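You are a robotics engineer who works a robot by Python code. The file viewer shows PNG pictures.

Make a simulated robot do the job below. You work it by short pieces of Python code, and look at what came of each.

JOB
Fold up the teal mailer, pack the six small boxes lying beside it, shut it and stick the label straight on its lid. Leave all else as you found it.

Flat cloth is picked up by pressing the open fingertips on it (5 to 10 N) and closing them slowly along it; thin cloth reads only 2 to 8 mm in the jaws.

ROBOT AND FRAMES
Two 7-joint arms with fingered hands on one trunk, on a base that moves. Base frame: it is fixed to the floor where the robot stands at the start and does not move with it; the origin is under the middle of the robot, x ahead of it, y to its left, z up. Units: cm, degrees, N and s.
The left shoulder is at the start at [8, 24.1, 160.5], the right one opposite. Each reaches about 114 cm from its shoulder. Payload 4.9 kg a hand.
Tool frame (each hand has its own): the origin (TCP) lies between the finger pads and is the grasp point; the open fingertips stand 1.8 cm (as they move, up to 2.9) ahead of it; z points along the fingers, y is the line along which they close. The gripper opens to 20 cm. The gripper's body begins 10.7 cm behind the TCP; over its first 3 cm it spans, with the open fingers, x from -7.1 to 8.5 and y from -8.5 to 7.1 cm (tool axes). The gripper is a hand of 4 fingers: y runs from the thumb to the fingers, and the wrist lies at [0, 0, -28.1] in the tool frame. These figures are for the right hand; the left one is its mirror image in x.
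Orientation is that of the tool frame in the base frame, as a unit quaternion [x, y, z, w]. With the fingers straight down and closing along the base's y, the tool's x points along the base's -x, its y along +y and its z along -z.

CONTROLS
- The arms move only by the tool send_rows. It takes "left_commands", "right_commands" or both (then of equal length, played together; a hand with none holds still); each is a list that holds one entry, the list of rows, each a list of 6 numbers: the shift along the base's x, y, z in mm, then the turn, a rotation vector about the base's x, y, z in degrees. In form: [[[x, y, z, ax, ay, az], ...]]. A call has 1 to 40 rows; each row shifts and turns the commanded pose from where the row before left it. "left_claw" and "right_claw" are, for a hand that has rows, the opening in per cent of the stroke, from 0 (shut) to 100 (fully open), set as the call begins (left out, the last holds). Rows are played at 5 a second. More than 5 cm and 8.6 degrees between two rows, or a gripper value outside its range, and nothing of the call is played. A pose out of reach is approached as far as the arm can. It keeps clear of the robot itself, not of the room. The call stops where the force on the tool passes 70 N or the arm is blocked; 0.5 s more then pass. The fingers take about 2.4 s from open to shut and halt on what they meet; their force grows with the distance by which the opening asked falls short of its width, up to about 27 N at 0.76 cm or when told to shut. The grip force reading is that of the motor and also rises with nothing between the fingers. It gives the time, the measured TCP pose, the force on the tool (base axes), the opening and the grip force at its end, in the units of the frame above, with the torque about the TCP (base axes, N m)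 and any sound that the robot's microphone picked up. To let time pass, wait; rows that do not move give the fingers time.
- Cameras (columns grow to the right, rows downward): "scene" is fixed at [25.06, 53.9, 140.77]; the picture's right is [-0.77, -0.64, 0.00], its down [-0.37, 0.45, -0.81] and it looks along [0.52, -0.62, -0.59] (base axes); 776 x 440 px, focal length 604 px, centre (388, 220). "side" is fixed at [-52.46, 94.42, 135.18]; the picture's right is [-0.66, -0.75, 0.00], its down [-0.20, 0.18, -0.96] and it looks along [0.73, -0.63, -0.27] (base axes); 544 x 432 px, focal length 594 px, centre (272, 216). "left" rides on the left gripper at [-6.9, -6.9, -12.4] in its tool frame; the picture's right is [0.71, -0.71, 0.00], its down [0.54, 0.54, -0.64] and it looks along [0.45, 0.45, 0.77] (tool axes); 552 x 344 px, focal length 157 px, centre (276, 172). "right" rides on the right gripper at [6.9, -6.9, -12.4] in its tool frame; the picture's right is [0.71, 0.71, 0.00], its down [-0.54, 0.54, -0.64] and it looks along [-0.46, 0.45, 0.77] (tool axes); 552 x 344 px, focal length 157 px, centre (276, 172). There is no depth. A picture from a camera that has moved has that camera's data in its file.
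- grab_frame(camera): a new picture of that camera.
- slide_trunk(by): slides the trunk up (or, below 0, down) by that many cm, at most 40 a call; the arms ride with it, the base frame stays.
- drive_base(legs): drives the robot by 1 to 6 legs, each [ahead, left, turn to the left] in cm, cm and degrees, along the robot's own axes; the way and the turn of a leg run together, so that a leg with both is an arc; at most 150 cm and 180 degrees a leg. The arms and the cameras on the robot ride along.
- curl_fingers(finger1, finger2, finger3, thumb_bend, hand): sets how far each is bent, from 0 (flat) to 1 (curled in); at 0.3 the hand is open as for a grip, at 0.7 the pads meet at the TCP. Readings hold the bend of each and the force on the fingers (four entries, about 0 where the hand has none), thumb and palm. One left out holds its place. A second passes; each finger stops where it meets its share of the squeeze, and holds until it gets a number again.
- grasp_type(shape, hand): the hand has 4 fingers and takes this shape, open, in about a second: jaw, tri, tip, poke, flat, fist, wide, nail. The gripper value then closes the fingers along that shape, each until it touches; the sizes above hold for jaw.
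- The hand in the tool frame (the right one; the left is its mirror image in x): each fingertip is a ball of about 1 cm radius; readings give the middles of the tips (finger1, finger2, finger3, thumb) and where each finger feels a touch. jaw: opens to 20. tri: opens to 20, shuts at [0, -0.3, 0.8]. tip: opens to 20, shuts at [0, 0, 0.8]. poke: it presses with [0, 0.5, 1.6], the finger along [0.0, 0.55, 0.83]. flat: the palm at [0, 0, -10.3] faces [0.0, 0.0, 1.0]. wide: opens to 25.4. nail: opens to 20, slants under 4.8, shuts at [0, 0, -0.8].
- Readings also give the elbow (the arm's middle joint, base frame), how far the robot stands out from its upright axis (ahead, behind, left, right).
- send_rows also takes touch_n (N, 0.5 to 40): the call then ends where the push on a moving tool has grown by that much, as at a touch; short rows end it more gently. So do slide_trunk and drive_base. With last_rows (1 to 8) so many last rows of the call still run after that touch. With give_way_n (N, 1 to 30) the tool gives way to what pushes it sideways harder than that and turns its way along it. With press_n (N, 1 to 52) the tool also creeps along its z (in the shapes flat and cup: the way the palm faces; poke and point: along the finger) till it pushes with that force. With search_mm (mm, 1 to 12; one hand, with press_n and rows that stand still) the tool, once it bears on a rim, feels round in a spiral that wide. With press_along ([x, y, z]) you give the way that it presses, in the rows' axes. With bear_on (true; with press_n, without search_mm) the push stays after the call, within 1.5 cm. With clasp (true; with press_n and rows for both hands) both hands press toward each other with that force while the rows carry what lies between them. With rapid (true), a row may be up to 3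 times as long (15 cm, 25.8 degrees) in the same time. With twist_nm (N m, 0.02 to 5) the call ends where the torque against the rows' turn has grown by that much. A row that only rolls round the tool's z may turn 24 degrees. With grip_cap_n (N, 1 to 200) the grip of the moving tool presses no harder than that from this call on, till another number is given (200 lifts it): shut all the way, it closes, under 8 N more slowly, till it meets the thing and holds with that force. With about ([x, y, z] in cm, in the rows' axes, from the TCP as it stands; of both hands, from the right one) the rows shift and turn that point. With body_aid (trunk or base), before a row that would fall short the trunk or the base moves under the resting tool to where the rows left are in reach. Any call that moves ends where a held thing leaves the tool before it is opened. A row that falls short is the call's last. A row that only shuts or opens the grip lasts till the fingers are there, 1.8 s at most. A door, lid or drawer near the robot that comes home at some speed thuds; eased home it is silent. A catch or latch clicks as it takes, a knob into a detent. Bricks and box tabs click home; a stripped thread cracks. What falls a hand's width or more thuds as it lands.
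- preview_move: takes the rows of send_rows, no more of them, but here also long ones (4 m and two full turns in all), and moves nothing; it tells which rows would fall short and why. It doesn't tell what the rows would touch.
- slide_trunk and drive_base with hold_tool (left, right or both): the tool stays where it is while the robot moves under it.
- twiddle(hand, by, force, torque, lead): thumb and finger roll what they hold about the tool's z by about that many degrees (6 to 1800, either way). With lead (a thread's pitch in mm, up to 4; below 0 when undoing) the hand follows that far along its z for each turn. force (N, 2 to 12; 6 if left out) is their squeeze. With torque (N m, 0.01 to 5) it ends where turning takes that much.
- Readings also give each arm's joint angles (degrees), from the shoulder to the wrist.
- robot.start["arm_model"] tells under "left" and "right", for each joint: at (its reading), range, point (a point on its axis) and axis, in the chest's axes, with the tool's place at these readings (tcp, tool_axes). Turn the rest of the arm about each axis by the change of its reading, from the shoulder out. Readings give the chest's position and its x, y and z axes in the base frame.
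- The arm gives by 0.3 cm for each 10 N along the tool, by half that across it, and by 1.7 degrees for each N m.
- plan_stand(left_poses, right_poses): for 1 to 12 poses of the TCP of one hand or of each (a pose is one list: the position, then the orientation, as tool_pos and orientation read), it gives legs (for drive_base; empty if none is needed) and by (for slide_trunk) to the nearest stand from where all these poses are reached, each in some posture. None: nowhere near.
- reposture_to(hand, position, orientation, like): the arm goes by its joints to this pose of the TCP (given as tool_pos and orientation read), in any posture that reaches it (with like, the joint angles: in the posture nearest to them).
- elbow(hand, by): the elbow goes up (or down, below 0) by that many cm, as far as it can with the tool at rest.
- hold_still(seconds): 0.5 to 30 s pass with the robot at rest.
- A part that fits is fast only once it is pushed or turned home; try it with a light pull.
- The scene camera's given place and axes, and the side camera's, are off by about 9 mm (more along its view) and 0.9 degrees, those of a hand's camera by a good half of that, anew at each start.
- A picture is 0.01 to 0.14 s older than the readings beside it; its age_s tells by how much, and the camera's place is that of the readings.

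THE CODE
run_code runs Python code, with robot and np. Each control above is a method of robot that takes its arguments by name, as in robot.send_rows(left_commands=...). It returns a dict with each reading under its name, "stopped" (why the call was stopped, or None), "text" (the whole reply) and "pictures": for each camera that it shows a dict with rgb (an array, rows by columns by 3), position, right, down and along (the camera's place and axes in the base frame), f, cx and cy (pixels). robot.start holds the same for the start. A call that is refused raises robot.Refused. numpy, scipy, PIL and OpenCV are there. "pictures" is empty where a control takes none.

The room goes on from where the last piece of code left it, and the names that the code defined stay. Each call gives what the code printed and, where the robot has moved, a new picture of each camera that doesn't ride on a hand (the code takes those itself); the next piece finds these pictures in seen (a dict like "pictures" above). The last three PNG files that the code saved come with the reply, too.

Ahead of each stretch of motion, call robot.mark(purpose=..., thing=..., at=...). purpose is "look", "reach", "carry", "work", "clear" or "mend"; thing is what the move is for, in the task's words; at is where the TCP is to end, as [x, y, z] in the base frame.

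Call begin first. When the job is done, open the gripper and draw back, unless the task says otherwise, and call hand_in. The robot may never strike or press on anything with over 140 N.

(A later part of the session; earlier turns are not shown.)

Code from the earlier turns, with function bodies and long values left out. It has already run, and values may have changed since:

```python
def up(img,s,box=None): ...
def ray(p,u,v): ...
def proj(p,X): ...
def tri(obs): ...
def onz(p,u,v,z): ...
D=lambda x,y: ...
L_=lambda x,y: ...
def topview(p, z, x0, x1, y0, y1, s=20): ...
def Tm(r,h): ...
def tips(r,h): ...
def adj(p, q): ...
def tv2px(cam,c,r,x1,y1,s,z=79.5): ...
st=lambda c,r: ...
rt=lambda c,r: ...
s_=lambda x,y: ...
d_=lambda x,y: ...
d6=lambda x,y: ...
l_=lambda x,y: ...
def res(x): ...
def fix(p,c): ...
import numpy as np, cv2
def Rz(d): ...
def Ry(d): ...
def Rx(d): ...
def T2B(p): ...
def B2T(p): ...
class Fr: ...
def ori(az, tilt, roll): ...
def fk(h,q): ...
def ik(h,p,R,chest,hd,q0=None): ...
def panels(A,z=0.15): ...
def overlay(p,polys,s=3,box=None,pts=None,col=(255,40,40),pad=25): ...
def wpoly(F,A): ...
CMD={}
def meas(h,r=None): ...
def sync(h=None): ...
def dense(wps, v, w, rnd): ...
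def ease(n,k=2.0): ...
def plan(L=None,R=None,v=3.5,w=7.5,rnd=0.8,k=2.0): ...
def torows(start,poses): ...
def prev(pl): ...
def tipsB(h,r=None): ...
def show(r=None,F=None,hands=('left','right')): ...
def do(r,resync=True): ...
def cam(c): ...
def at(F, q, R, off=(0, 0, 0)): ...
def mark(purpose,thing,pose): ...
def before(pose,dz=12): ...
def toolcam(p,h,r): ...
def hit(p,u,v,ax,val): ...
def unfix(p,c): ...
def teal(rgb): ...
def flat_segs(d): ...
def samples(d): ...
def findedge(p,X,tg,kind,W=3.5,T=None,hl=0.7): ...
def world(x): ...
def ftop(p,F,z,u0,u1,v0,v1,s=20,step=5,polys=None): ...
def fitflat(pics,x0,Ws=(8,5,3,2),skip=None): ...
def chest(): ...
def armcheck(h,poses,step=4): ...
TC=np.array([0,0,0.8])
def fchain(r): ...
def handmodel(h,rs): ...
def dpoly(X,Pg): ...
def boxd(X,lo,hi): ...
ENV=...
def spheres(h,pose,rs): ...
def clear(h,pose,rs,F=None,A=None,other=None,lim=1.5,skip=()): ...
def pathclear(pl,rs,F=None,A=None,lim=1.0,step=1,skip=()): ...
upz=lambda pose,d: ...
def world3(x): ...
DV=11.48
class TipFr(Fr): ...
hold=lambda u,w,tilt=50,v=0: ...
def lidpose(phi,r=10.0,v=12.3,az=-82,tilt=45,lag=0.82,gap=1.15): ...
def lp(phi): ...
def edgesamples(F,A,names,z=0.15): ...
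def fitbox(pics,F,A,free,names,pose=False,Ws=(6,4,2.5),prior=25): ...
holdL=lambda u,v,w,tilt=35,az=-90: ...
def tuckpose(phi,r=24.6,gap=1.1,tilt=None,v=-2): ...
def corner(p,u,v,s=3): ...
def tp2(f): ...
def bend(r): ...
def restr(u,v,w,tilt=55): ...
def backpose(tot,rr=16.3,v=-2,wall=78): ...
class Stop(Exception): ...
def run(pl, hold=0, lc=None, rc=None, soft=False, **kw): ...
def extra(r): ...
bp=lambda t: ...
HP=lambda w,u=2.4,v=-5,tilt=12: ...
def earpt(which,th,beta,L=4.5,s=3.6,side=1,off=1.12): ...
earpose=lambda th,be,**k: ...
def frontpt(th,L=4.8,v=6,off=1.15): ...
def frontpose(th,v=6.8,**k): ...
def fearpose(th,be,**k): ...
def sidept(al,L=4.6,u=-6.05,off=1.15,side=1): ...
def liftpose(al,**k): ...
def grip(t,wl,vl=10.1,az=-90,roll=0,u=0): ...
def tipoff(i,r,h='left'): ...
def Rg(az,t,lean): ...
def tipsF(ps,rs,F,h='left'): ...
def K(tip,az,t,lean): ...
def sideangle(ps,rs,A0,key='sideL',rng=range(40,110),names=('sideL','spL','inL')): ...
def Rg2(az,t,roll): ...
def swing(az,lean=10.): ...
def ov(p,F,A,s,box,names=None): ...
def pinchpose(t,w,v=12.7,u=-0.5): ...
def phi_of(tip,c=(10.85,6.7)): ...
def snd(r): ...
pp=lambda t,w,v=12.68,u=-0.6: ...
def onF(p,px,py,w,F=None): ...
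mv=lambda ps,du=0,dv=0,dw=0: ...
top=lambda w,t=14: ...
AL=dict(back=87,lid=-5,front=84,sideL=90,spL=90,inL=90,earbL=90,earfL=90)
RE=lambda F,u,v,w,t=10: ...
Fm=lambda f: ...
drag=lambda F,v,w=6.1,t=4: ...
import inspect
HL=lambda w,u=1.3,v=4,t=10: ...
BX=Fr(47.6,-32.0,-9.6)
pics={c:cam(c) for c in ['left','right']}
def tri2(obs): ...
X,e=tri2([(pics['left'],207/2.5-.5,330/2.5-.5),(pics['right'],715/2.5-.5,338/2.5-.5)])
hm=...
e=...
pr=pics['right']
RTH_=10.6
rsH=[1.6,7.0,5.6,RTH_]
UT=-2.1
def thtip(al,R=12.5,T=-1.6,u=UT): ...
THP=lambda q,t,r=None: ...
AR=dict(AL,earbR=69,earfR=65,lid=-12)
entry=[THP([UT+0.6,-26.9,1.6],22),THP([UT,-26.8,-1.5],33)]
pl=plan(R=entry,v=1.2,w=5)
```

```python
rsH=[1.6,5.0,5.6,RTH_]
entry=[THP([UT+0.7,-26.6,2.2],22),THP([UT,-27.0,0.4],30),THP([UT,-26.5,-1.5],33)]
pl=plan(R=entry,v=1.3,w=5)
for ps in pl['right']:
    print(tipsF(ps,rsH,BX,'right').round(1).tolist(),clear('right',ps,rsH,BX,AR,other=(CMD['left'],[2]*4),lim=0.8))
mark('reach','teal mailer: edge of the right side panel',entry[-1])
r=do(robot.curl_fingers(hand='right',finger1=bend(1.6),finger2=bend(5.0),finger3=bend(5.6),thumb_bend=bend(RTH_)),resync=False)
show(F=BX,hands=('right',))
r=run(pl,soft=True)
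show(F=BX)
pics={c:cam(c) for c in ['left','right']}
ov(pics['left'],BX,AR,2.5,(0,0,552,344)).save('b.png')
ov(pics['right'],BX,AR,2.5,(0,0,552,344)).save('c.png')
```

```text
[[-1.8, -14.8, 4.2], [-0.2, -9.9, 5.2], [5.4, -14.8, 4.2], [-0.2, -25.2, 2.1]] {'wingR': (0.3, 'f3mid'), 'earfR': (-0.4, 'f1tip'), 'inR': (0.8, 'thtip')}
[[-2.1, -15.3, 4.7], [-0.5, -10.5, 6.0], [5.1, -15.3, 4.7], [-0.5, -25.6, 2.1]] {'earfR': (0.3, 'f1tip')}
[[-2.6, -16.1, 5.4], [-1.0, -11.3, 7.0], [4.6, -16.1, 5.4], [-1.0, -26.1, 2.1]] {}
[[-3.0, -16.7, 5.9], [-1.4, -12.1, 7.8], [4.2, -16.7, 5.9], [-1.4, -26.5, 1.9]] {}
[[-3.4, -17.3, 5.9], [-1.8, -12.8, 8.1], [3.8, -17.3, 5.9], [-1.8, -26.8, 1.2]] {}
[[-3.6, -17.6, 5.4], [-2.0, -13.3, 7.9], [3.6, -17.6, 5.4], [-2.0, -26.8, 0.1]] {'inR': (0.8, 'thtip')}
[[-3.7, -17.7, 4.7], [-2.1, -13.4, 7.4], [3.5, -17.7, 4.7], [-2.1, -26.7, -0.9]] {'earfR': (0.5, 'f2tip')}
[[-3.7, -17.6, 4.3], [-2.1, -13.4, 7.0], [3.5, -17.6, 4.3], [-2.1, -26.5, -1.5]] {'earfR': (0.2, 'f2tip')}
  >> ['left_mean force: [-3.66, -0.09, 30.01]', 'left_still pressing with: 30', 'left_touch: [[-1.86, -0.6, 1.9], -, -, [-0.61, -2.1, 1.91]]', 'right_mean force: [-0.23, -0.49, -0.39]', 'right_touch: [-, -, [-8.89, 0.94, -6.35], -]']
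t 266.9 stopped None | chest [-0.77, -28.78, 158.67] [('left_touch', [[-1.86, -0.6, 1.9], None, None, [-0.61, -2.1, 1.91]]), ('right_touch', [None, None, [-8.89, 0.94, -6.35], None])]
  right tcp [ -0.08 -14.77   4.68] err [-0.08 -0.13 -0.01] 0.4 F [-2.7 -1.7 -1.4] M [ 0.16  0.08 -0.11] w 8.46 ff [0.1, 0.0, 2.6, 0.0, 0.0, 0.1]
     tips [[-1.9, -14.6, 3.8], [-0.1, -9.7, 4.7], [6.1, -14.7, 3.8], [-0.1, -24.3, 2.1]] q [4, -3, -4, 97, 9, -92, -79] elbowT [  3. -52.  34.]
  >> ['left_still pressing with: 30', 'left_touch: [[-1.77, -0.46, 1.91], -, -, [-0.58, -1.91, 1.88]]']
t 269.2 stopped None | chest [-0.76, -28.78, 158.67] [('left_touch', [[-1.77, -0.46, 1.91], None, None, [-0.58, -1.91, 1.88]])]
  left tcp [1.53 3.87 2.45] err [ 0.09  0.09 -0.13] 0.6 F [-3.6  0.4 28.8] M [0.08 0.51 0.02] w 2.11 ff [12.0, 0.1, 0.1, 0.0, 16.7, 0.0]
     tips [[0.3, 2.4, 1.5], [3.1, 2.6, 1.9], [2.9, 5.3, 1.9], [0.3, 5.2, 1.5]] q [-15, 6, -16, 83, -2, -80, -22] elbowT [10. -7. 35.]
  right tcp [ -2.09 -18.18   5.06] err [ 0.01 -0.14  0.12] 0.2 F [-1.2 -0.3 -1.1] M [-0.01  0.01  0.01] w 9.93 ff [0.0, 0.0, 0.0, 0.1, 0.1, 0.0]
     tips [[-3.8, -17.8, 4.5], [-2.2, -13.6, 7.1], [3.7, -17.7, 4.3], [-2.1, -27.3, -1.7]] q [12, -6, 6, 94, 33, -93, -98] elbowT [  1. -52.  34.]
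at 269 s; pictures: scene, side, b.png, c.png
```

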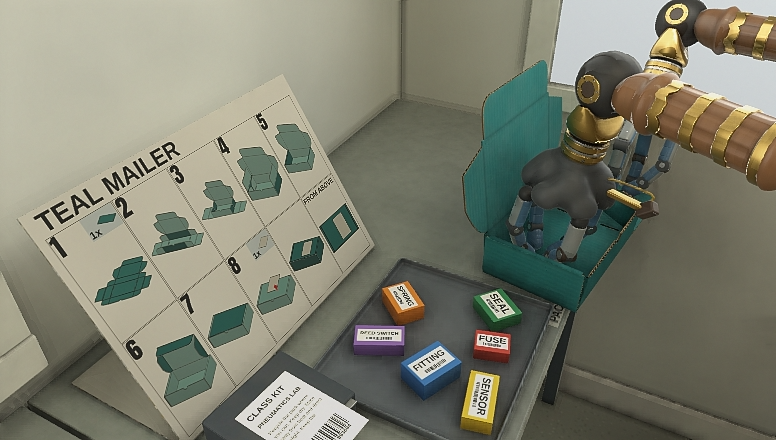

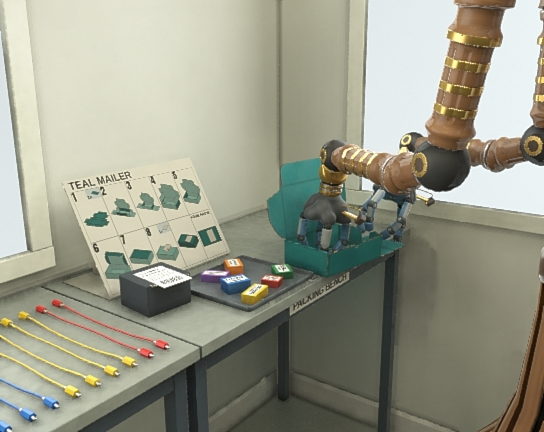

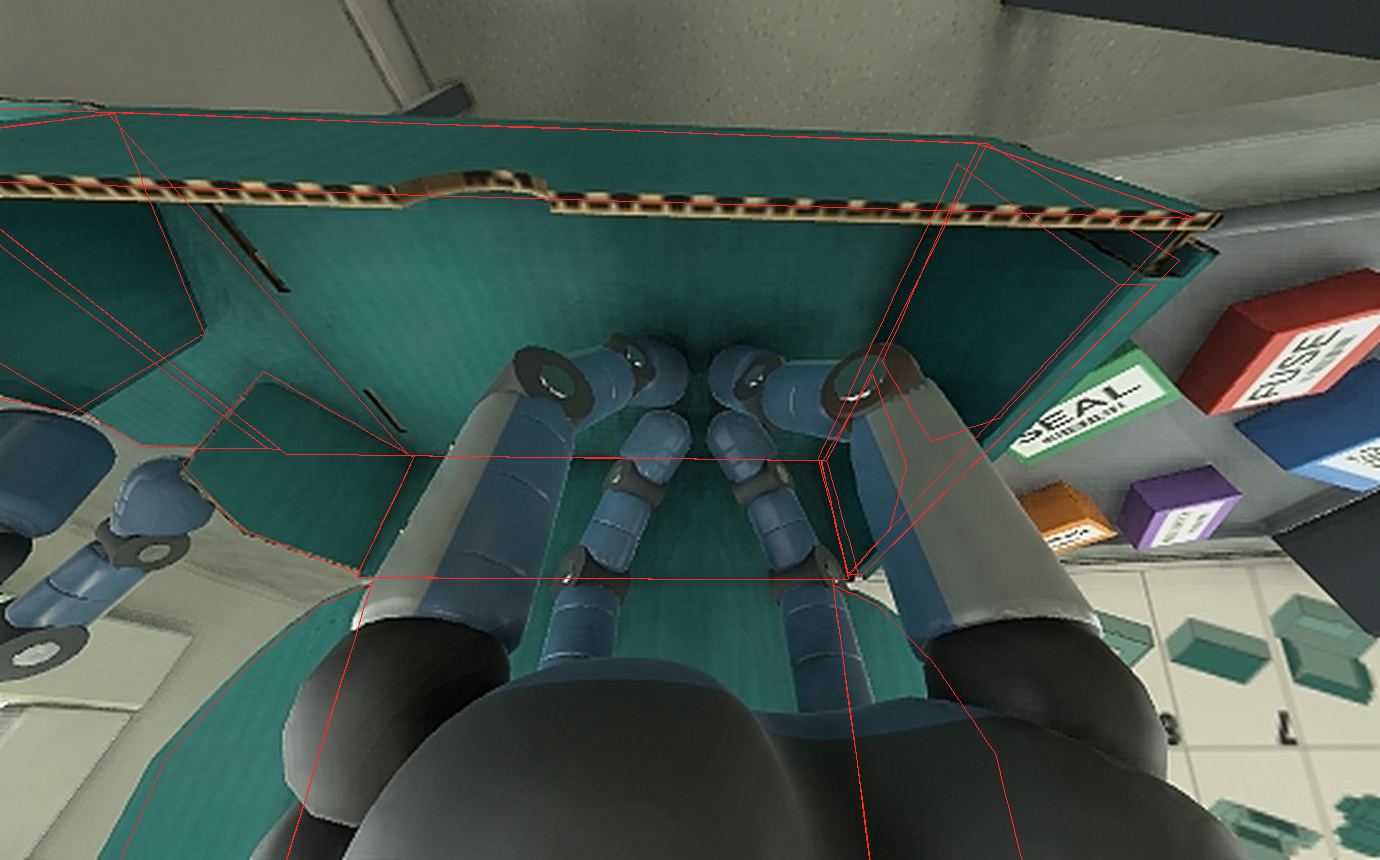

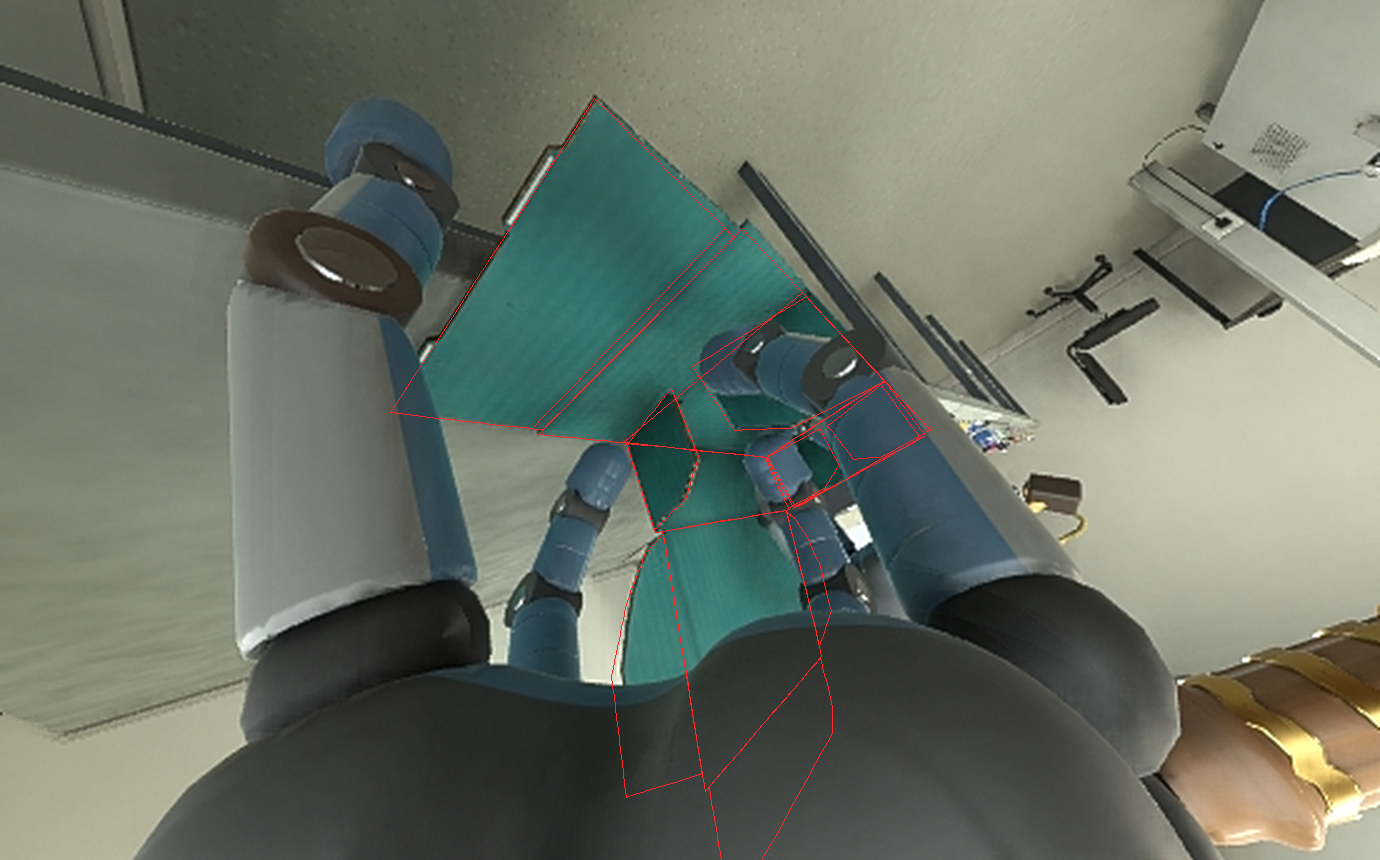

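```python
RTH_=11.3; rsH=[1.6,5.0,5.7,RTH_]
THP=lambda q,t,r=None: at(BX,q,ori(90,t,90),np.array([0,-(r or RTH_),0.7]))
seq1=[THP([UT,-26.2,-1.6],33),THP([UT,-25.3,-1.6],33),THP([UT,-24.7,-1.55],33),THP(thtip(0,R=12.7),33),THP(thtip(3,R=12.6),31),THP(thtip(6,R=12.55),28),THP(thtip(9,R=12.5),24.5)]
mark('work','teal mailer: raise the right side wall',THP(thtip(90),58))
r=run({'right':seq1},hold=1,soft=True)
show(F=BX,hands=('right',))
pics={c:cam(c) for c in ['left','right']}
Fn,An=fitbox([pics['right']],BX,dict(AR,sideR=8),['sideR'],['sideR','inR'],Ws=(10,6,3))
ov(pics['right'],BX,An,2.5,(0,0,552,344)).save('c.png')
for al,t in ((14,20),(21,12),(28,8),(35,12),(42,20),(50,30),(62,42),(75,52),(90,60)):
    ps=THP(thtip(al),t); A_=dict(AR,sideR=al,earbR=88,earfR=88)
    print(al,t,tipsF(ps,rsH,BX,'right').round(1).tolist(),clear('right',ps,rsH,BX,A_,other=(CMD['left'],[2]*4),lim=1.0))
```

```text
>> ['left_still pressing with: 30', 'left_touch: [[-1.79, -0.66, 2.04], -, -, [-0.62, -2.19, 1.96]]', 'right_touch: [-, -, -, [-0.01, -9.93, -1.12]]']
t 271.3 stopped None | chest [-0.86, -28.89, 158.73] [('left_touch', [[-1.79, -0.66, 2.04], None, None, [-0.62, -2.19, 1.96]]), ('right_touch', [None, None, None, [-0.01, -9.93, -1.12]])]
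  right tcp [ -1.94 -14.83   5.97] err [ 0.16 -0.74  0.15] 1.6 F [  0.2 -13.3   4.3] M [-0.77  0.01 -0.02] w 9.93 ff [0.1, 0.0, 0.1, 0.1, 13.6, 0.1]
     tips [[-3.6, -14.5, 5.3], [-2.0, -9.9, 7.2], [3.8, -14.5, 5.2], [-2.0, -25.0, 0.9]] q [7, -7, 0, 100, 23, -92, -86] elbowT [  0. -52.  34.]
fit {'sideR': (0.1, 1.5)} 6 0.19
14 20 [[-3.7, -13.3, 5.4], [-2.1, -8.6, 7.1], [3.6, -13.3, 5.4], [-2.1, -24.0, 1.5]] {'earbR': (0.9, 'f3tip'), 'earfR': (0.9, 'f1tip'), 'inR': (-0.9, 'thdist')}
21 12 [[-3.7, -12.6, 5.4], [-2.1, -7.8, 6.4], [3.6, -12.6, 5.4], [-2.1, -23.7, 3.0]] {'earbR': (0.2, 'f3tip'), 'earfR': (0.2, 'f1tip'), 'inR': (-0.9, 'thdist'), 'otherhand': (2.0, 'f2mid')}
28 8 [[-3.7, -12.1, 6.0], [-2.1, -7.1, 6.7], [3.6, -12.1, 6.0], [-2.1, -23.3, 4.5]] {'earbR': (-0.4, 'f3tip'), 'earfR': (-0.4, 'f1tip'), 'inR': (-0.9, 'thdist'), 'otherhand': (0.9, 'f2mid')}
35 12 [[-3.7, -11.6, 8.2], [-2.1, -6.7, 9.3], [3.6, -11.6, 8.2], [-2.1, -22.6, 5.9]] {'earbR': (0.7, 'f3tip'), 'earfR': (0.6, 'f1tip'), 'inR': (-1.0, 'thdist'), 'otherhand': (0.9, 'f2mid')}
42 20 [[-3.7, -11.2, 11.1], [-2.1, -6.5, 12.8], [3.6, -11.2, 11.1], [-2.1, -21.8, 7.2]] {'inR': (-0.7, 'thdist'), 'otherhand': (1.3, 'f2mid')}
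50 30 [[-3.7, -10.9, 14.2], [-2.1, -6.6, 16.7], [3.6, -10.9, 14.2], [-2.1, -20.7, 8.6]] {'inR': (-0.1, 'thdist'), 'otherhand': (2.1, 'f2dist')}
62 42 [[-3.7, -10.3, 17.9], [-2.1, -6.6, 21.2], [3.6, -10.3, 17.9], [-2.1, -18.7, 10.3]] {'inR': (0.4, 'thdist')}
75 52 [[-3.7, -9.2, 20.6], [-2.1, -6.1, 24.6], [3.6, -9.2, 20.6], [-2.1, -16.2, 11.7]] {'inR': (0.5, 'thtip')}
90 60 [[-3.7, -7.3, 22.4], [-2.1, -4.8, 26.7], [3.6, -7.3, 22.4], [-2.1, -13.0, 12.6]] {'inR': (0.4, 'thtip')}
at 271 s; pictures: scene, side, c.png
```

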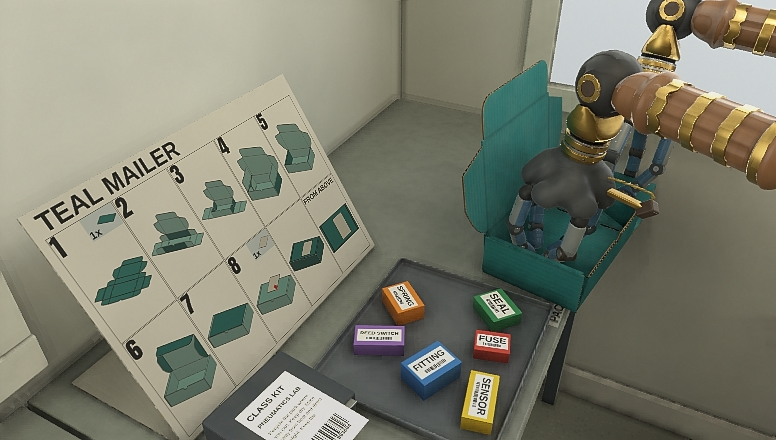

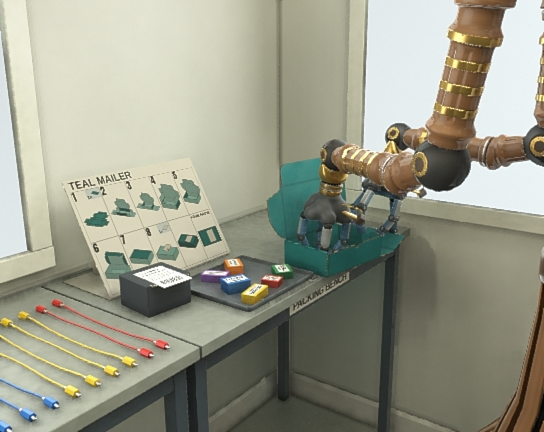

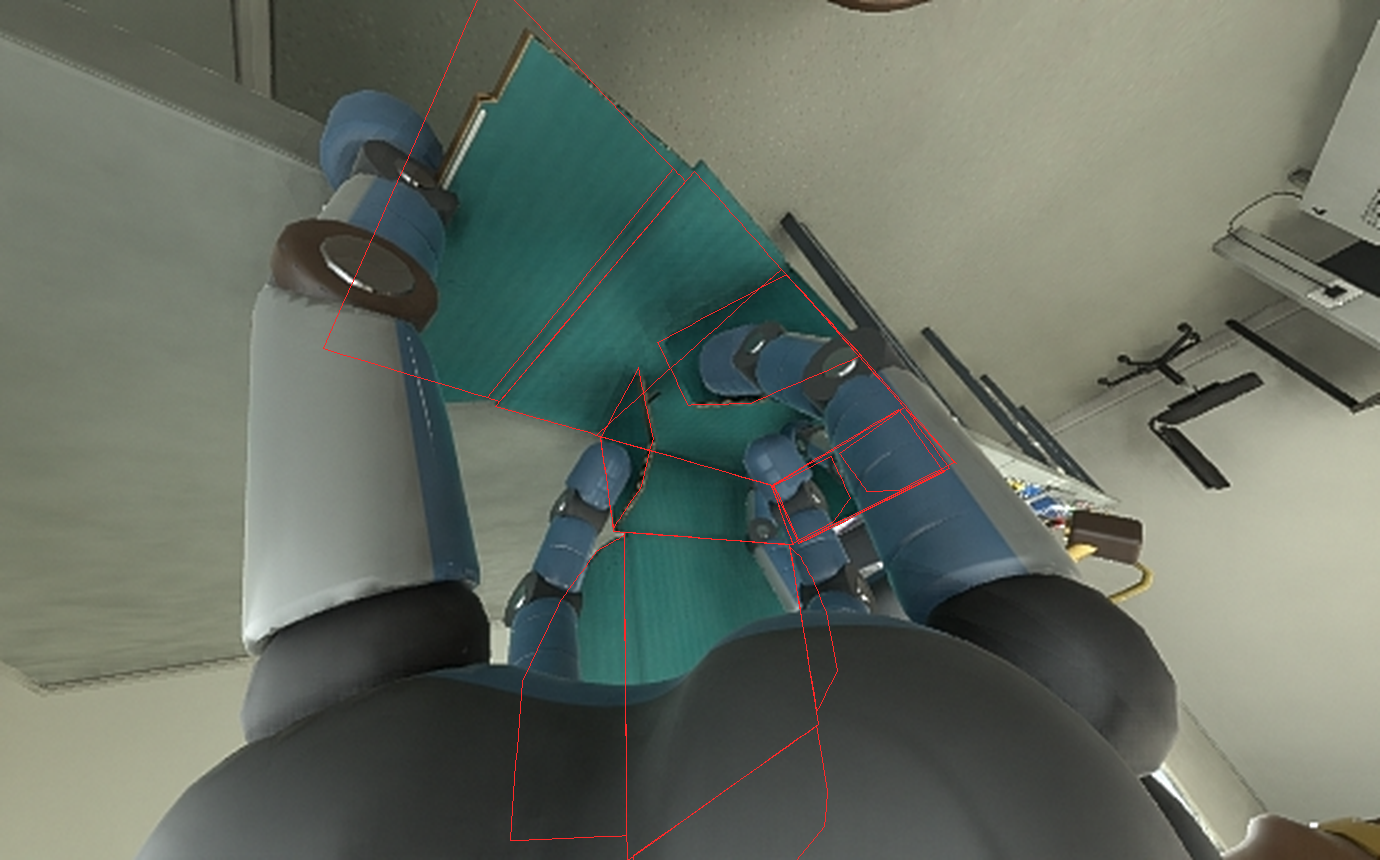

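```python
UT2=-2.9
tp_=[(-2.1,-24.2,1.4,26),(-2.1,-23.7,2.6,30),(-2.1,-23.0,3.5,34),(-2.1,-22.3,4.2,38),(-2.1,-20.8,5.1,43),(-2.1,-19.45,5.45,47),(-2.1,-18.2,5.55,49),(-2.1,-17.1,5.45,50)]
seq2=[THP(q[:3],q[3]) for q in tp_]
for ps in seq2[::2]+seq2[-1:]:
    print(tipsF(ps,rsH,BX,'right').round(1).tolist(),clear('right',ps,rsH,BX,AR,other=(CMD['left'],[2]*4),lim=1.0,skip=('inR','spR')))
mark('work','teal mailer: crease the top of the right side',seq2[-1])
r=run({'right':seq2},hold=1,soft=True)
show(F=BX)
pics={c:cam(c) for c in ['left','right']}
A1=dict(AR,spR=110)
ov(pics['left'],BX,A1,2.5,(0,0,552,344)).save('b.png')
ov(pics['right'],BX,A1,2.5,(0,0,552,344)).save('c.png')
```

```text
[[-3.7, -14.0, 6.3], [-2.1, -9.5, 8.5], [3.6, -14.0, 6.3], [-2.1, -24.2, 1.3]] {'earbR': (0.0, 'f3tip'), 'earfR': (-0.3, 'f1tip')}
[[-3.7, -13.6, 9.7], [-2.1, -9.4, 12.5], [3.6, -13.6, 9.7], [-2.1, -22.9, 3.4]] {}
[[-3.7, -12.5, 12.7], [-2.1, -8.8, 16.1], [3.6, -12.5, 12.7], [-2.1, -20.7, 5.0]] {}
[[-3.7, -10.7, 14.0], [-2.1, -7.4, 17.8], [3.6, -10.7, 14.0], [-2.1, -18.1, 5.5]] {}
[[-3.7, -9.8, 14.0], [-2.1, -6.5, 17.9], [3.6, -9.8, 14.0], [-2.1, -17.0, 5.4]] {'otherhand': (2.3, 'f2tip')}
  >> ['left_still pressing with: 30', 'left_touch: [[-1.77, -0.63, 1.89], -, -, [-0.56, -2.04, 1.84]]', 'right_touch: [-, -, -, [0.0, -11.3, 1.32]]']
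t 273.8 stopped None | chest [-0.81, -28.8, 158.71] [('left_touch', [[-1.77, -0.63, 1.89], None, None, [-0.56, -2.04, 1.84]]), ('right_touch', [None, None, None, [0.0, -11.3, 1.32]])]
  left tcp [1.53 3.86 2.47] err [ 0.09  0.08 -0.11] 0.5 F [-3.6  2.  29.3] M [ 0.07  0.51 -0.05] w 1.98 ff [13.3, 0.0, 0.1, 0.1, 16.0, 0.0]
     tips [[0.3, 2.4, 1.5], [3.1, 2.6, 1.9], [2.9, 5.3, 1.9], [0.3, 5.1, 1.6]] q [-15, 6, -16, 83, -2, -80, -22] elbowT [ 9. -7. 35.]
  right tcp [ -2.17 -10.6   14.56] err [-0.07 -0.23  0.  ] 0.8 F [-0.  -3.2 -0.8] M [-0.31 -0.07  0.  ] w 10.21 ff [0.0, 0.1, 0.1, 0.1, 3.2, 0.1]
     tips [[-3.9, -10.0, 14.1], [-2.2, -6.7, 17.8], [3.6, -9.9, 14.0], [-2.2, -17.7, 5.4]] q [12, -6, 4, 101, 50, -98, -90] elbowT [  0. -52.  34.]
at 275 s; pictures: scene, side, b.png, c.png
```

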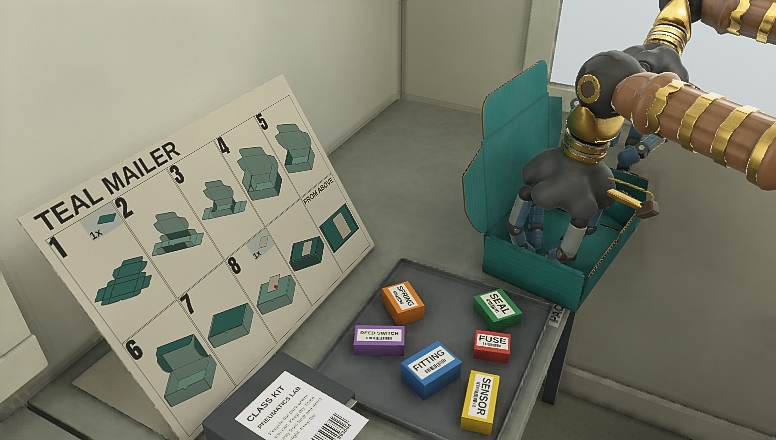

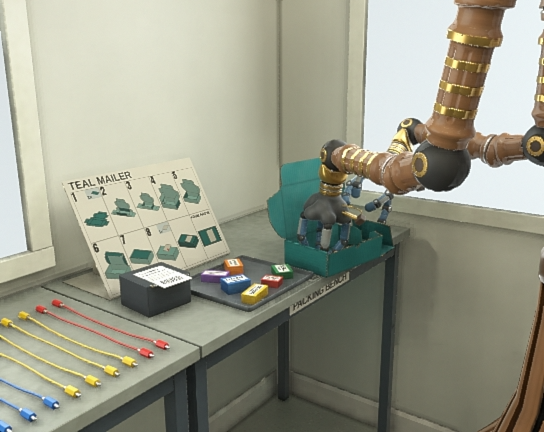

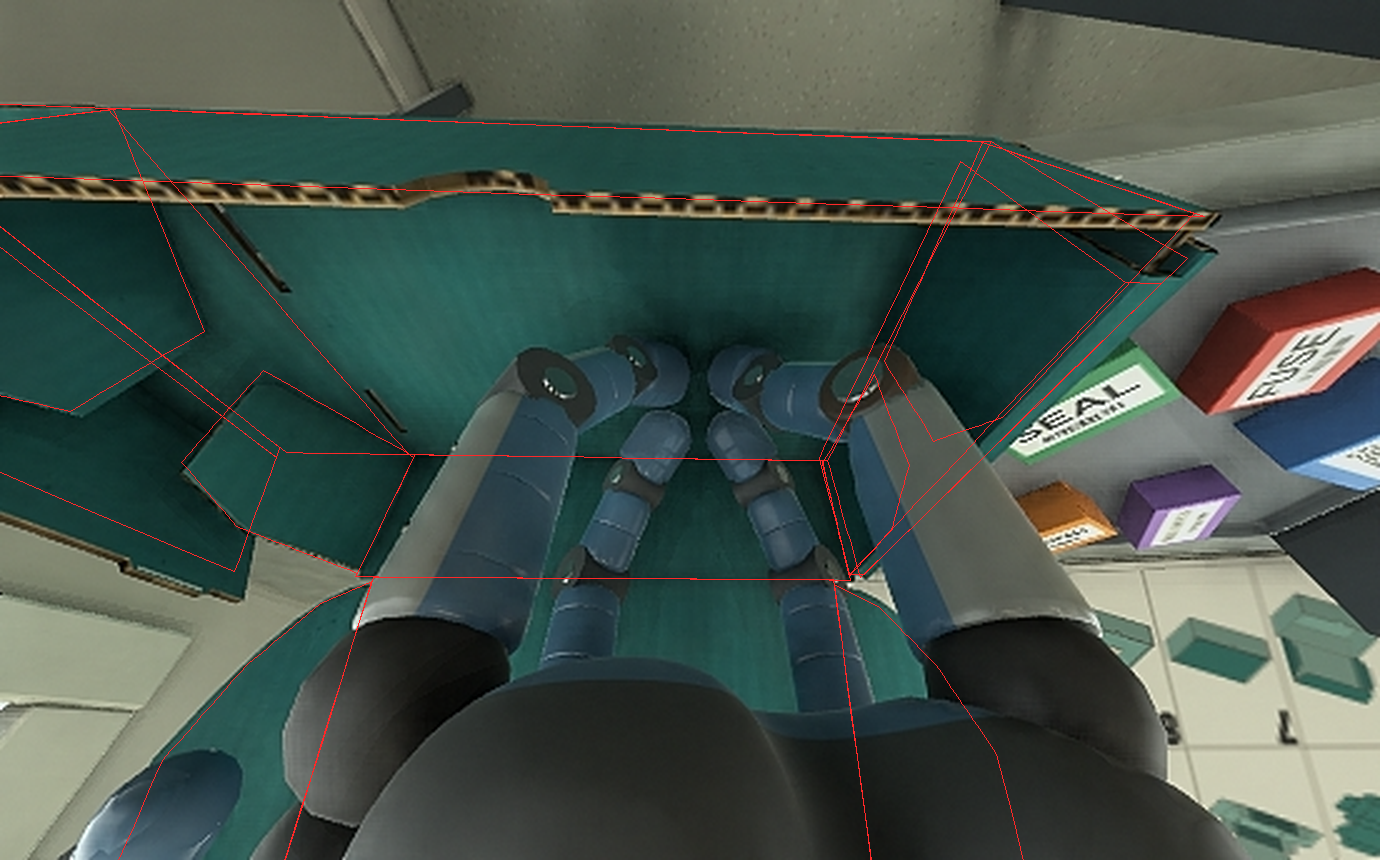

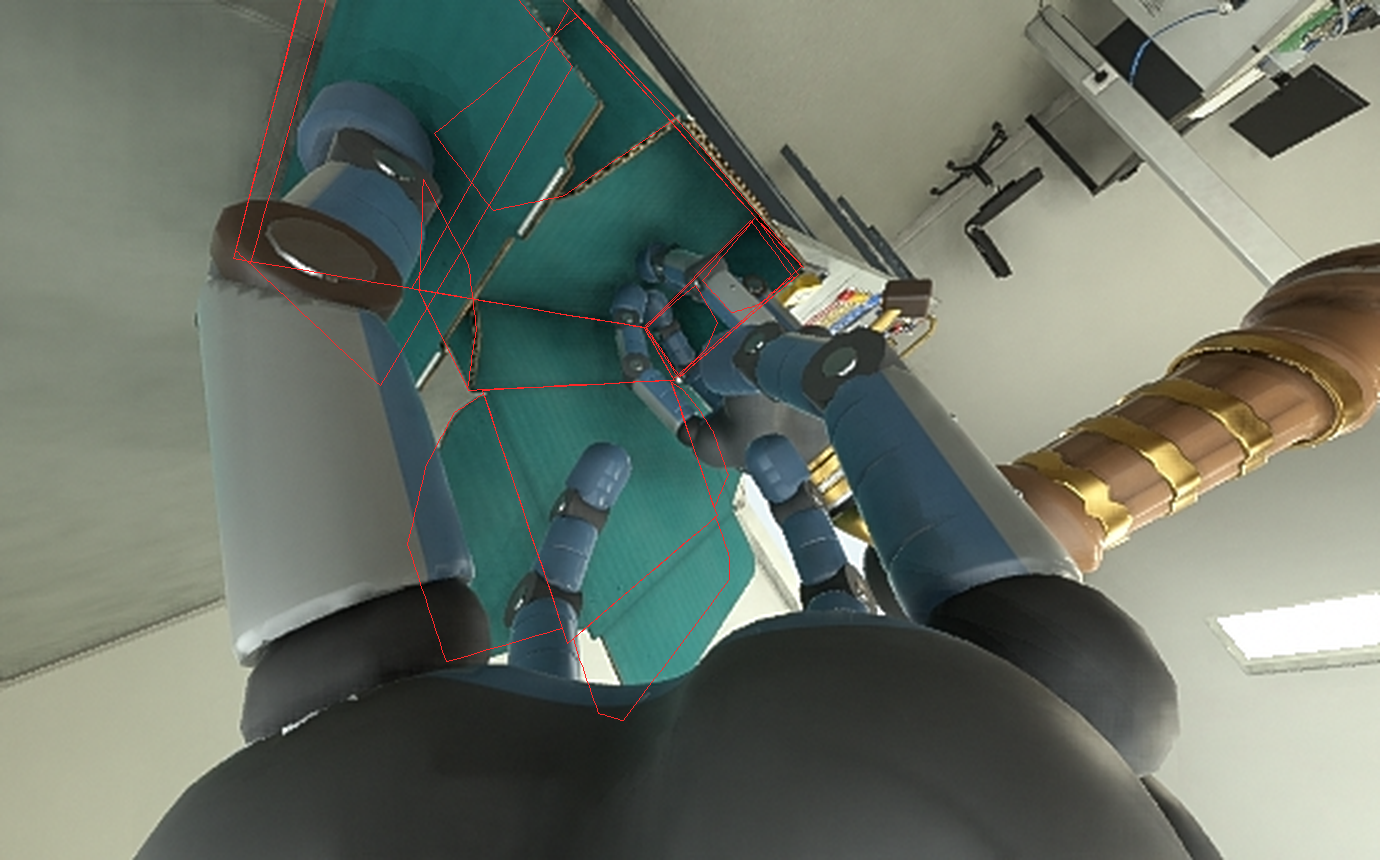

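```python
MID=lambda v,w,t,u=UT2: at(BX,[u,v,w],ori(90,t,90),TC)
back=[THP([-2.3,-20.3,5.3],46),THP([-2.6,-23.5,3.6],42),MID(-17.1,8.3,38)]
pl=plan(R=back,v=1.6,w=5)
mark('reach','teal mailer: corner of the right side wall',MID(-12.8,2.5,33))
r=run(pl,soft=True)
r=do(robot.curl_fingers(hand='right',finger1=bend(1.0),finger3=bend(6.3),thumb_bend=bend(6.7)),resync=False)
show(F=BX,hands=('right',))
pics={c:cam(c) for c in ['left','right']}
Fn,An=fitbox([pics['right'],pics['left']],BX,dict(AR,spR=57),['sideR','spR','inR','lid'],['sideR','inR','lid','wingR','wingL'],Ws=(10,6,3),prior=10)
ov(pics['left'],BX,An,2.5,(0,0,552,344)).save('b.png')
ov(pics['right'],BX,An,2.5,(0,0,552,344)).save('c.png')
```

```text
>> ['left_still pressing with: 30', 'left_touch: [[-1.76, -0.66, 1.94], -, -, [-0.52, -2.13, 1.84]]']
  >> ['left_mean force: [-4.33, 0.49, 29.62]', 'left_still pressing with: 30', 'left_touch: [[-1.8, -0.62, 1.93], -, -, [-0.67, -2.06, 1.9]]', 'right_mean force: [-0.11, 0.12, 0.02]']
t 278.6 stopped None | chest [-0.83, -28.77, 158.71] [('left_touch', [[-1.8, -0.62, 1.93], None, None, [-0.67, -2.06, 1.9]])]
  right tcp [ -2.83 -17.73   8.9 ] err [ 0.07 -0.14 -0.03] 0.3 F [-0.2  0.8 -0.3] M [ 0.01 -0.   -0.01] w 5.44 ff [0.0, 0.1, 0.1, 0.0, 0.1, 0.0]
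     tips [[-3.9, -17.3, 8.3], [-2.9, -13.3, 11.3], [3.7, -17.2, 8.2], [-2.8, -22.6, 3.9]] q [13, -7, 7, 99, 38, -98, -97] elbowT [ -0. -52.  34.]
fit {'sideR': (1.9, 1.1), 'spR': (53.3, 9.2), 'inR': (-5.4, 10.3), 'lid': (-9.2, 0.6)} 32 0.55
at 279 s; pictures: scene, side, b.png, c.png
```

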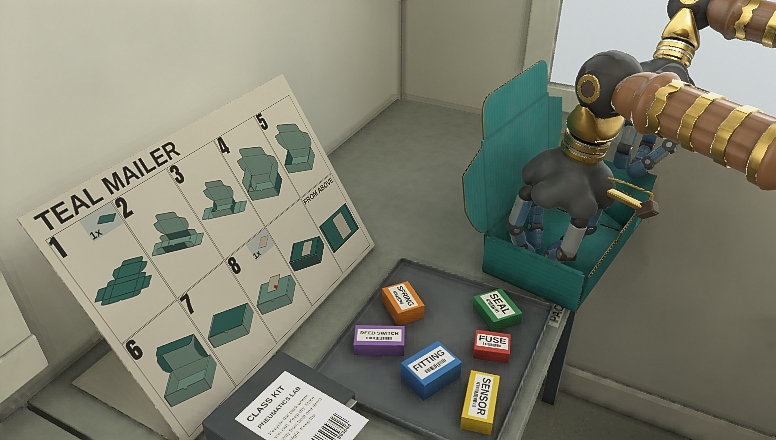

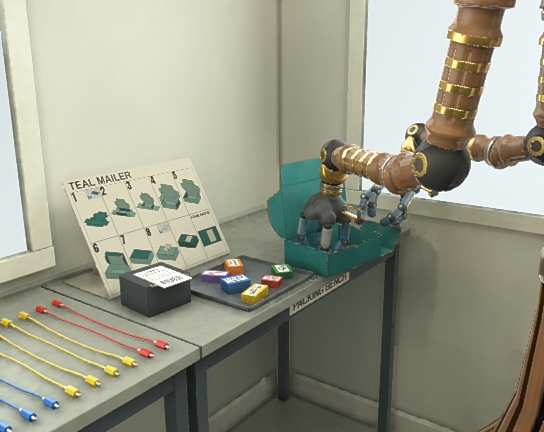

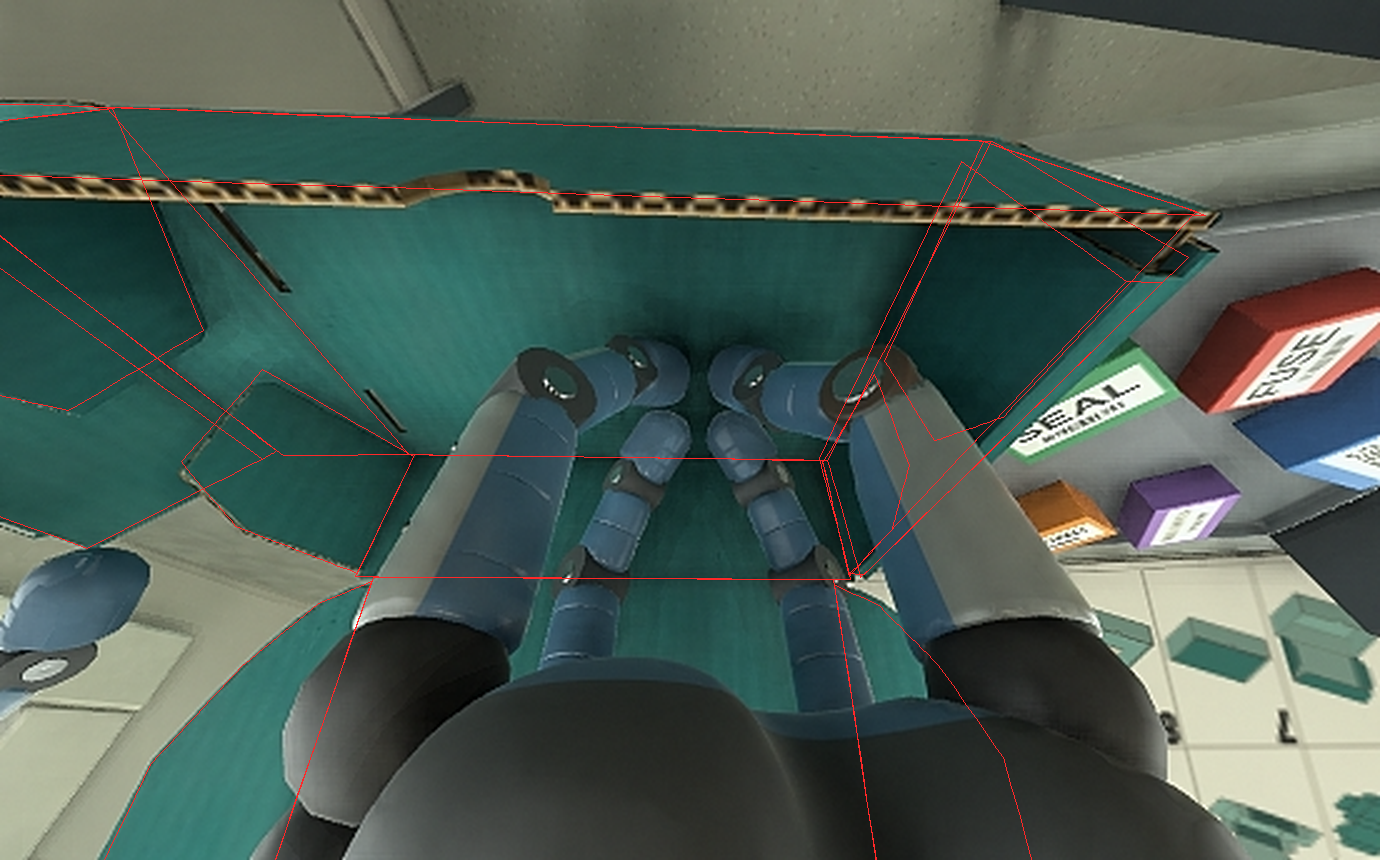

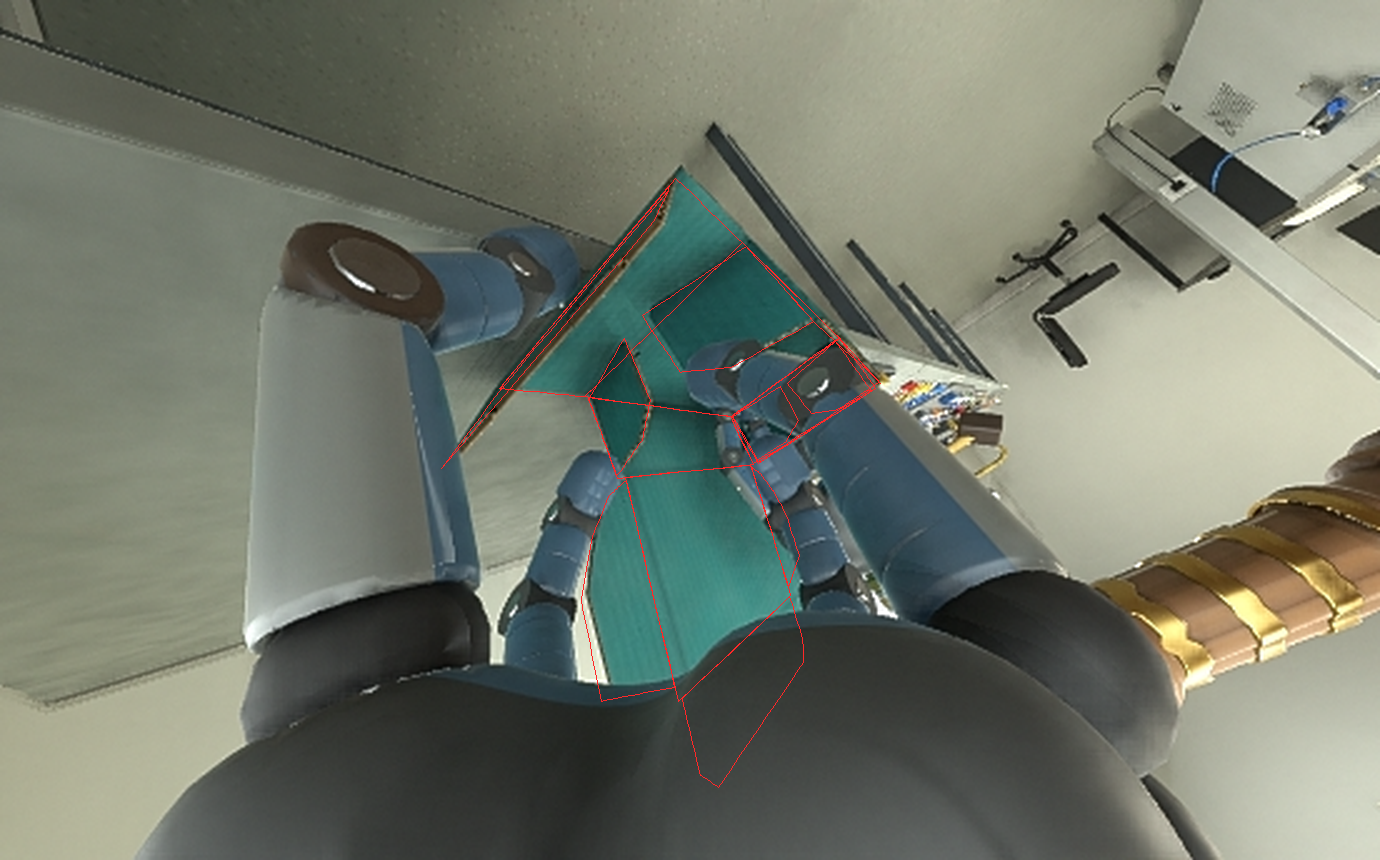

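```python
RTH_=6.85; rsH=[1.05,5.0,6.55,RTH_]
THP=lambda q,t,r=None: at(BX,q,ori(90,t,90),np.array([0,-(r or RTH_),0.8]))
ct=lambda al,R=6.35,T=-1.45: thtip(al,R,T,UT2)
way=[THP([UT2,-21.2,1.6],36),THP([UT2,-20.0,-0.7],34),THP([UT2,-19.0,-1.35],33),THP(ct(1,6.45,-1.5),33)]
pl=plan(R=way,v=1.0,w=5)
lift=[THP(ct(al,R,T),t) for al,R,T,t in ((5,6.35,-1.5,32.5),(10,6.3,-1.45,31.5),(16,6.3,-1.4,30.5),(23,6.25,-1.3,29),(30,6.2,-1.25,28),(37,6.2,-1.2,29))]
for ps in pl['right']+lift:
    print(tipsF(ps,rsH,BX,'right').round(1).tolist(),clear('right',ps,rsH,BX,dict(AR,spR=50,earfR=90,earbR=90),other=(CMD['left'],[2]*4),lim=0.6,skip=('inR','spR','sideR')))
mark('work','teal mailer: raise the right side wall over the ears',lift[-1])
r=run(pl,soft=True)
show(F=BX,hands=('right',))
ok=np.linalg.norm(r['right_force'])<7 if 'right_force' in r else None
print([k for k in r if 'force' in k],ok)
```

```text
[[-4.0, -16.9, 8.0], [-2.9, -13.0, 11.0], [3.7, -16.9, 8.0], [-2.9, -22.3, 3.8]] {}
[[-4.0, -16.5, 7.3], [-2.9, -12.6, 10.3], [3.6, -16.5, 7.3], [-2.9, -22.0, 3.1]] {}
[[-4.0, -16.1, 6.4], [-2.9, -12.1, 9.4], [3.6, -16.1, 6.4], [-2.9, -21.6, 2.3]] {}
[[-3.9, -15.6, 5.5], [-2.9, -11.6, 8.5], [3.6, -15.6, 5.5], [-2.9, -21.2, 1.5]] {}
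[[-3.9, -15.1, 4.7], [-2.9, -11.1, 7.6], [3.7, -15.1, 4.7], [-2.9, -20.7, 0.7]] {'earfR': (0.0, 'f2tip')}
[[-3.9, -14.7, 3.8], [-2.9, -10.6, 6.7], [3.7, -14.7, 3.8], [-2.9, -20.3, -0.1]] {'earfR': (-0.4, 'f2tip')}
[[-4.0, -14.1, 3.1], [-2.9, -10.0, 5.8], [3.7, -14.1, 3.1], [-2.9, -19.8, -0.8]] {'earfR': (0.1, 'f2dist')}
[[-4.0, -13.3, 2.6], [-2.9, -9.1, 5.3], [3.6, -13.3, 2.6], [-2.9, -19.1, -1.2]] {}
[[-4.0, -12.6, 2.4], [-2.9, -8.4, 5.2], [3.6, -12.6, 2.4], [-2.9, -18.3, -1.3]] {'table': (0.5, 'thtip'), 'earbR': (0.3, 'f3tip'), 'earfR': (0.3, 'f1tip')}
[[-4.0, -12.2, 2.5], [-2.9, -8.0, 5.2], [3.6, -12.2, 2.5], [-2.9, -18.0, -1.3]] {'table': (0.5, 'thtip'), 'earbR': (-0.1, 'f3tip'), 'earfR': (-0.1, 'f1tip')}
[[-4.0, -12.2, 2.9], [-2.9, -7.9, 5.5], [3.7, -12.2, 2.9], [-2.9, -17.9, -0.8]] {'table': (0.5, 'thtip'), 'earbR': (-0.1, 'f3tip'), 'earfR': (-0.1, 'f1tip')}
[[-3.9, -12.1, 3.4], [-2.9, -7.8, 6.0], [3.6, -12.1, 3.4], [-2.9, -17.9, -0.2]] {'table': (0.5, 'thtip'), 'earbR': (-0.2, 'f3tip'), 'earfR': (-0.2, 'f1tip')}
[[-4.0, -12.0, 4.0], [-2.9, -7.7, 6.5], [3.6, -12.0, 4.0], [-2.9, -17.9, 0.5]] {'table': (0.5, 'thtip'), 'earbR': (-0.3, 'f3tip'), 'earfR': (-0.3, 'f1tip')}
[[-3.9, -11.7, 4.7], [-2.9, -7.4, 7.1], [3.7, -11.7, 4.7], [-2.9, -17.7, 1.4]] {'earbR': (-0.5, 'f3tip'), 'earfR': (-0.5, 'f1tip')}
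[[-4.0, -11.4, 5.4], [-2.9, -7.0, 7.7], [3.7, -11.4, 5.4], [-2.9, -17.5, 2.1]] {'earbR': (-0.8, 'f3tip'), 'earfR': (-0.8, 'f1tip')}
[[-4.0, -11.2, 6.2], [-2.9, -6.8, 8.6], [3.7, -11.2, 6.2], [-2.9, -17.2, 2.9]] {'earbR': (-1.1, 'f3tip'), 'earfR': (-1.1, 'f1tip')}
  >> ['left_still pressing with: 30', 'left_touch: [[-1.83, -0.73, 1.94], -, -, [-0.67, -2.1, 1.8]]', 'right_touch: [[0.85, 0.5, 1.99], -, -, [-0.02, -6.22, -7.87]]']
t 281.1 stopped None | chest [-0.82, -28.79, 158.72] [('left_touch', [[-1.83, -0.73, 1.94], None, None, [-0.67, -2.1, 1.8]]), ('right_touch', [[0.85, 0.5, 1.99], None, None, [-0.02, -6.22, -7.87]])]
  right tcp [ -2.92 -12.79   2.98] err [-0.02 -0.15 -0.15] 0.2 F [ 0.2 -1.3 -0.4] M [-0.04  0.02 -0.02] w 5.27 ff [0.5, 0.0, 0.3, 0.0, 0.7, 0.0]
     tips [[-3.9, -12.3, 2.2], [-3.0, -8.2, 5.0], [3.6, -12.4, 2.3], [-2.9, -17.9, -1.2]] q [8, -7, 2, 93, 33, -87, -93] elbowT [ -0. -52.  34.]
['left_wrist_force', 'left_grasp_force', 'left_finger forces', 'right_wrist_force', 'right_grasp_force', 'right_finger forces'] None
at 281 s; pictures: scene, side
```

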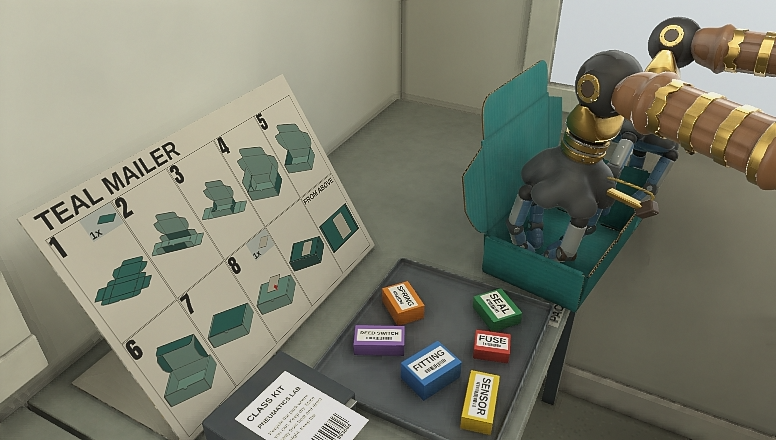

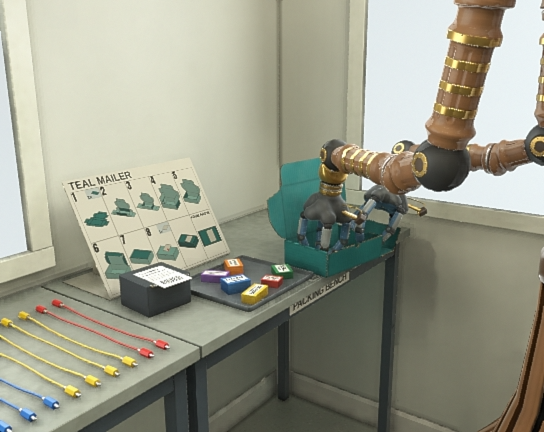

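```python
r=run({'right':lift},hold=1,soft=True)
show(F=BX)
pics={c:cam(c) for c in ['left','right']}
A1=dict(AR,spR=50,sideR=35,earfR=100,earbR=100,lid=-9)
Fn,An=fitbox([pics['right'],pics['left']],BX,A1,['sideR','spR'],['sideR','inR'],Ws=(8,5,3),prior=10)
ov(pics['left'],BX,An,2.5,(0,0,552,344)).save('b.png')
ov(pics['right'],BX,An,2.5,(0,0,552,344)).save('c.png')
```

```text
>> ['left_still pressing with: 30', 'left_touch: [[-1.72, -0.49, 1.91], -, -, [-0.64, -2.03, 1.95]]', 'right_touch: [[1.1, 0.75, 2.03], -, [-6.52, 0.72, 2.05], [-0.03, -5.7, 0.11]]']
t 283.1 stopped None | chest [-0.85, -28.77, 158.72] [('left_touch', [[-1.72, -0.49, 1.91], None, None, [-0.64, -2.03, 1.95]]), ('right_touch', [[1.1, 0.75, 2.03], None, [-6.52, 0.72, 2.05], [-0.03, -5.7, 0.11]])]
  left tcp [1.44 3.9  2.52] err [ 0.    0.11 -0.06] 0.5 F [-4.6  1.5 29.6] M [0.21 0.5  0.04] w 1.88 ff [6.3, 0.0, 0.0, 0.0, 23.1, 0.1]
     tips [[0.3, 2.4, 1.5], [3.0, 2.6, 2.0], [2.9, 5.4, 2.0], [0.1, 5.2, 1.6]] q [-15, 6, -16, 83, -2, -81, -22] elbowT [ 9. -7. 35.]
  right tcp [ -2.89 -11.77   6.98] err [ 0.01 -0.21  0.07] 0.2 F [-0.7 -3.  -1.3] M [-0.02  0.03 -0.06] w 5.01 ff [0.5, 0.1, 0.6, 0.0, 2.2, 0.0]
     tips [[-4.3, -11.3, 6.3], [-3.0, -7.0, 8.7], [3.6, -11.2, 6.3], [-2.9, -16.9, 3.1]] q [7, -8, 0, 100, 29, -91, -86] elbowT [ -1. -52.  34.]
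fit {'sideR': (38.5, 0.2), 'spR': (17.3, 0.5)} 23 0.16
at 283 s; pictures: scene, side, b.png, c.png
```

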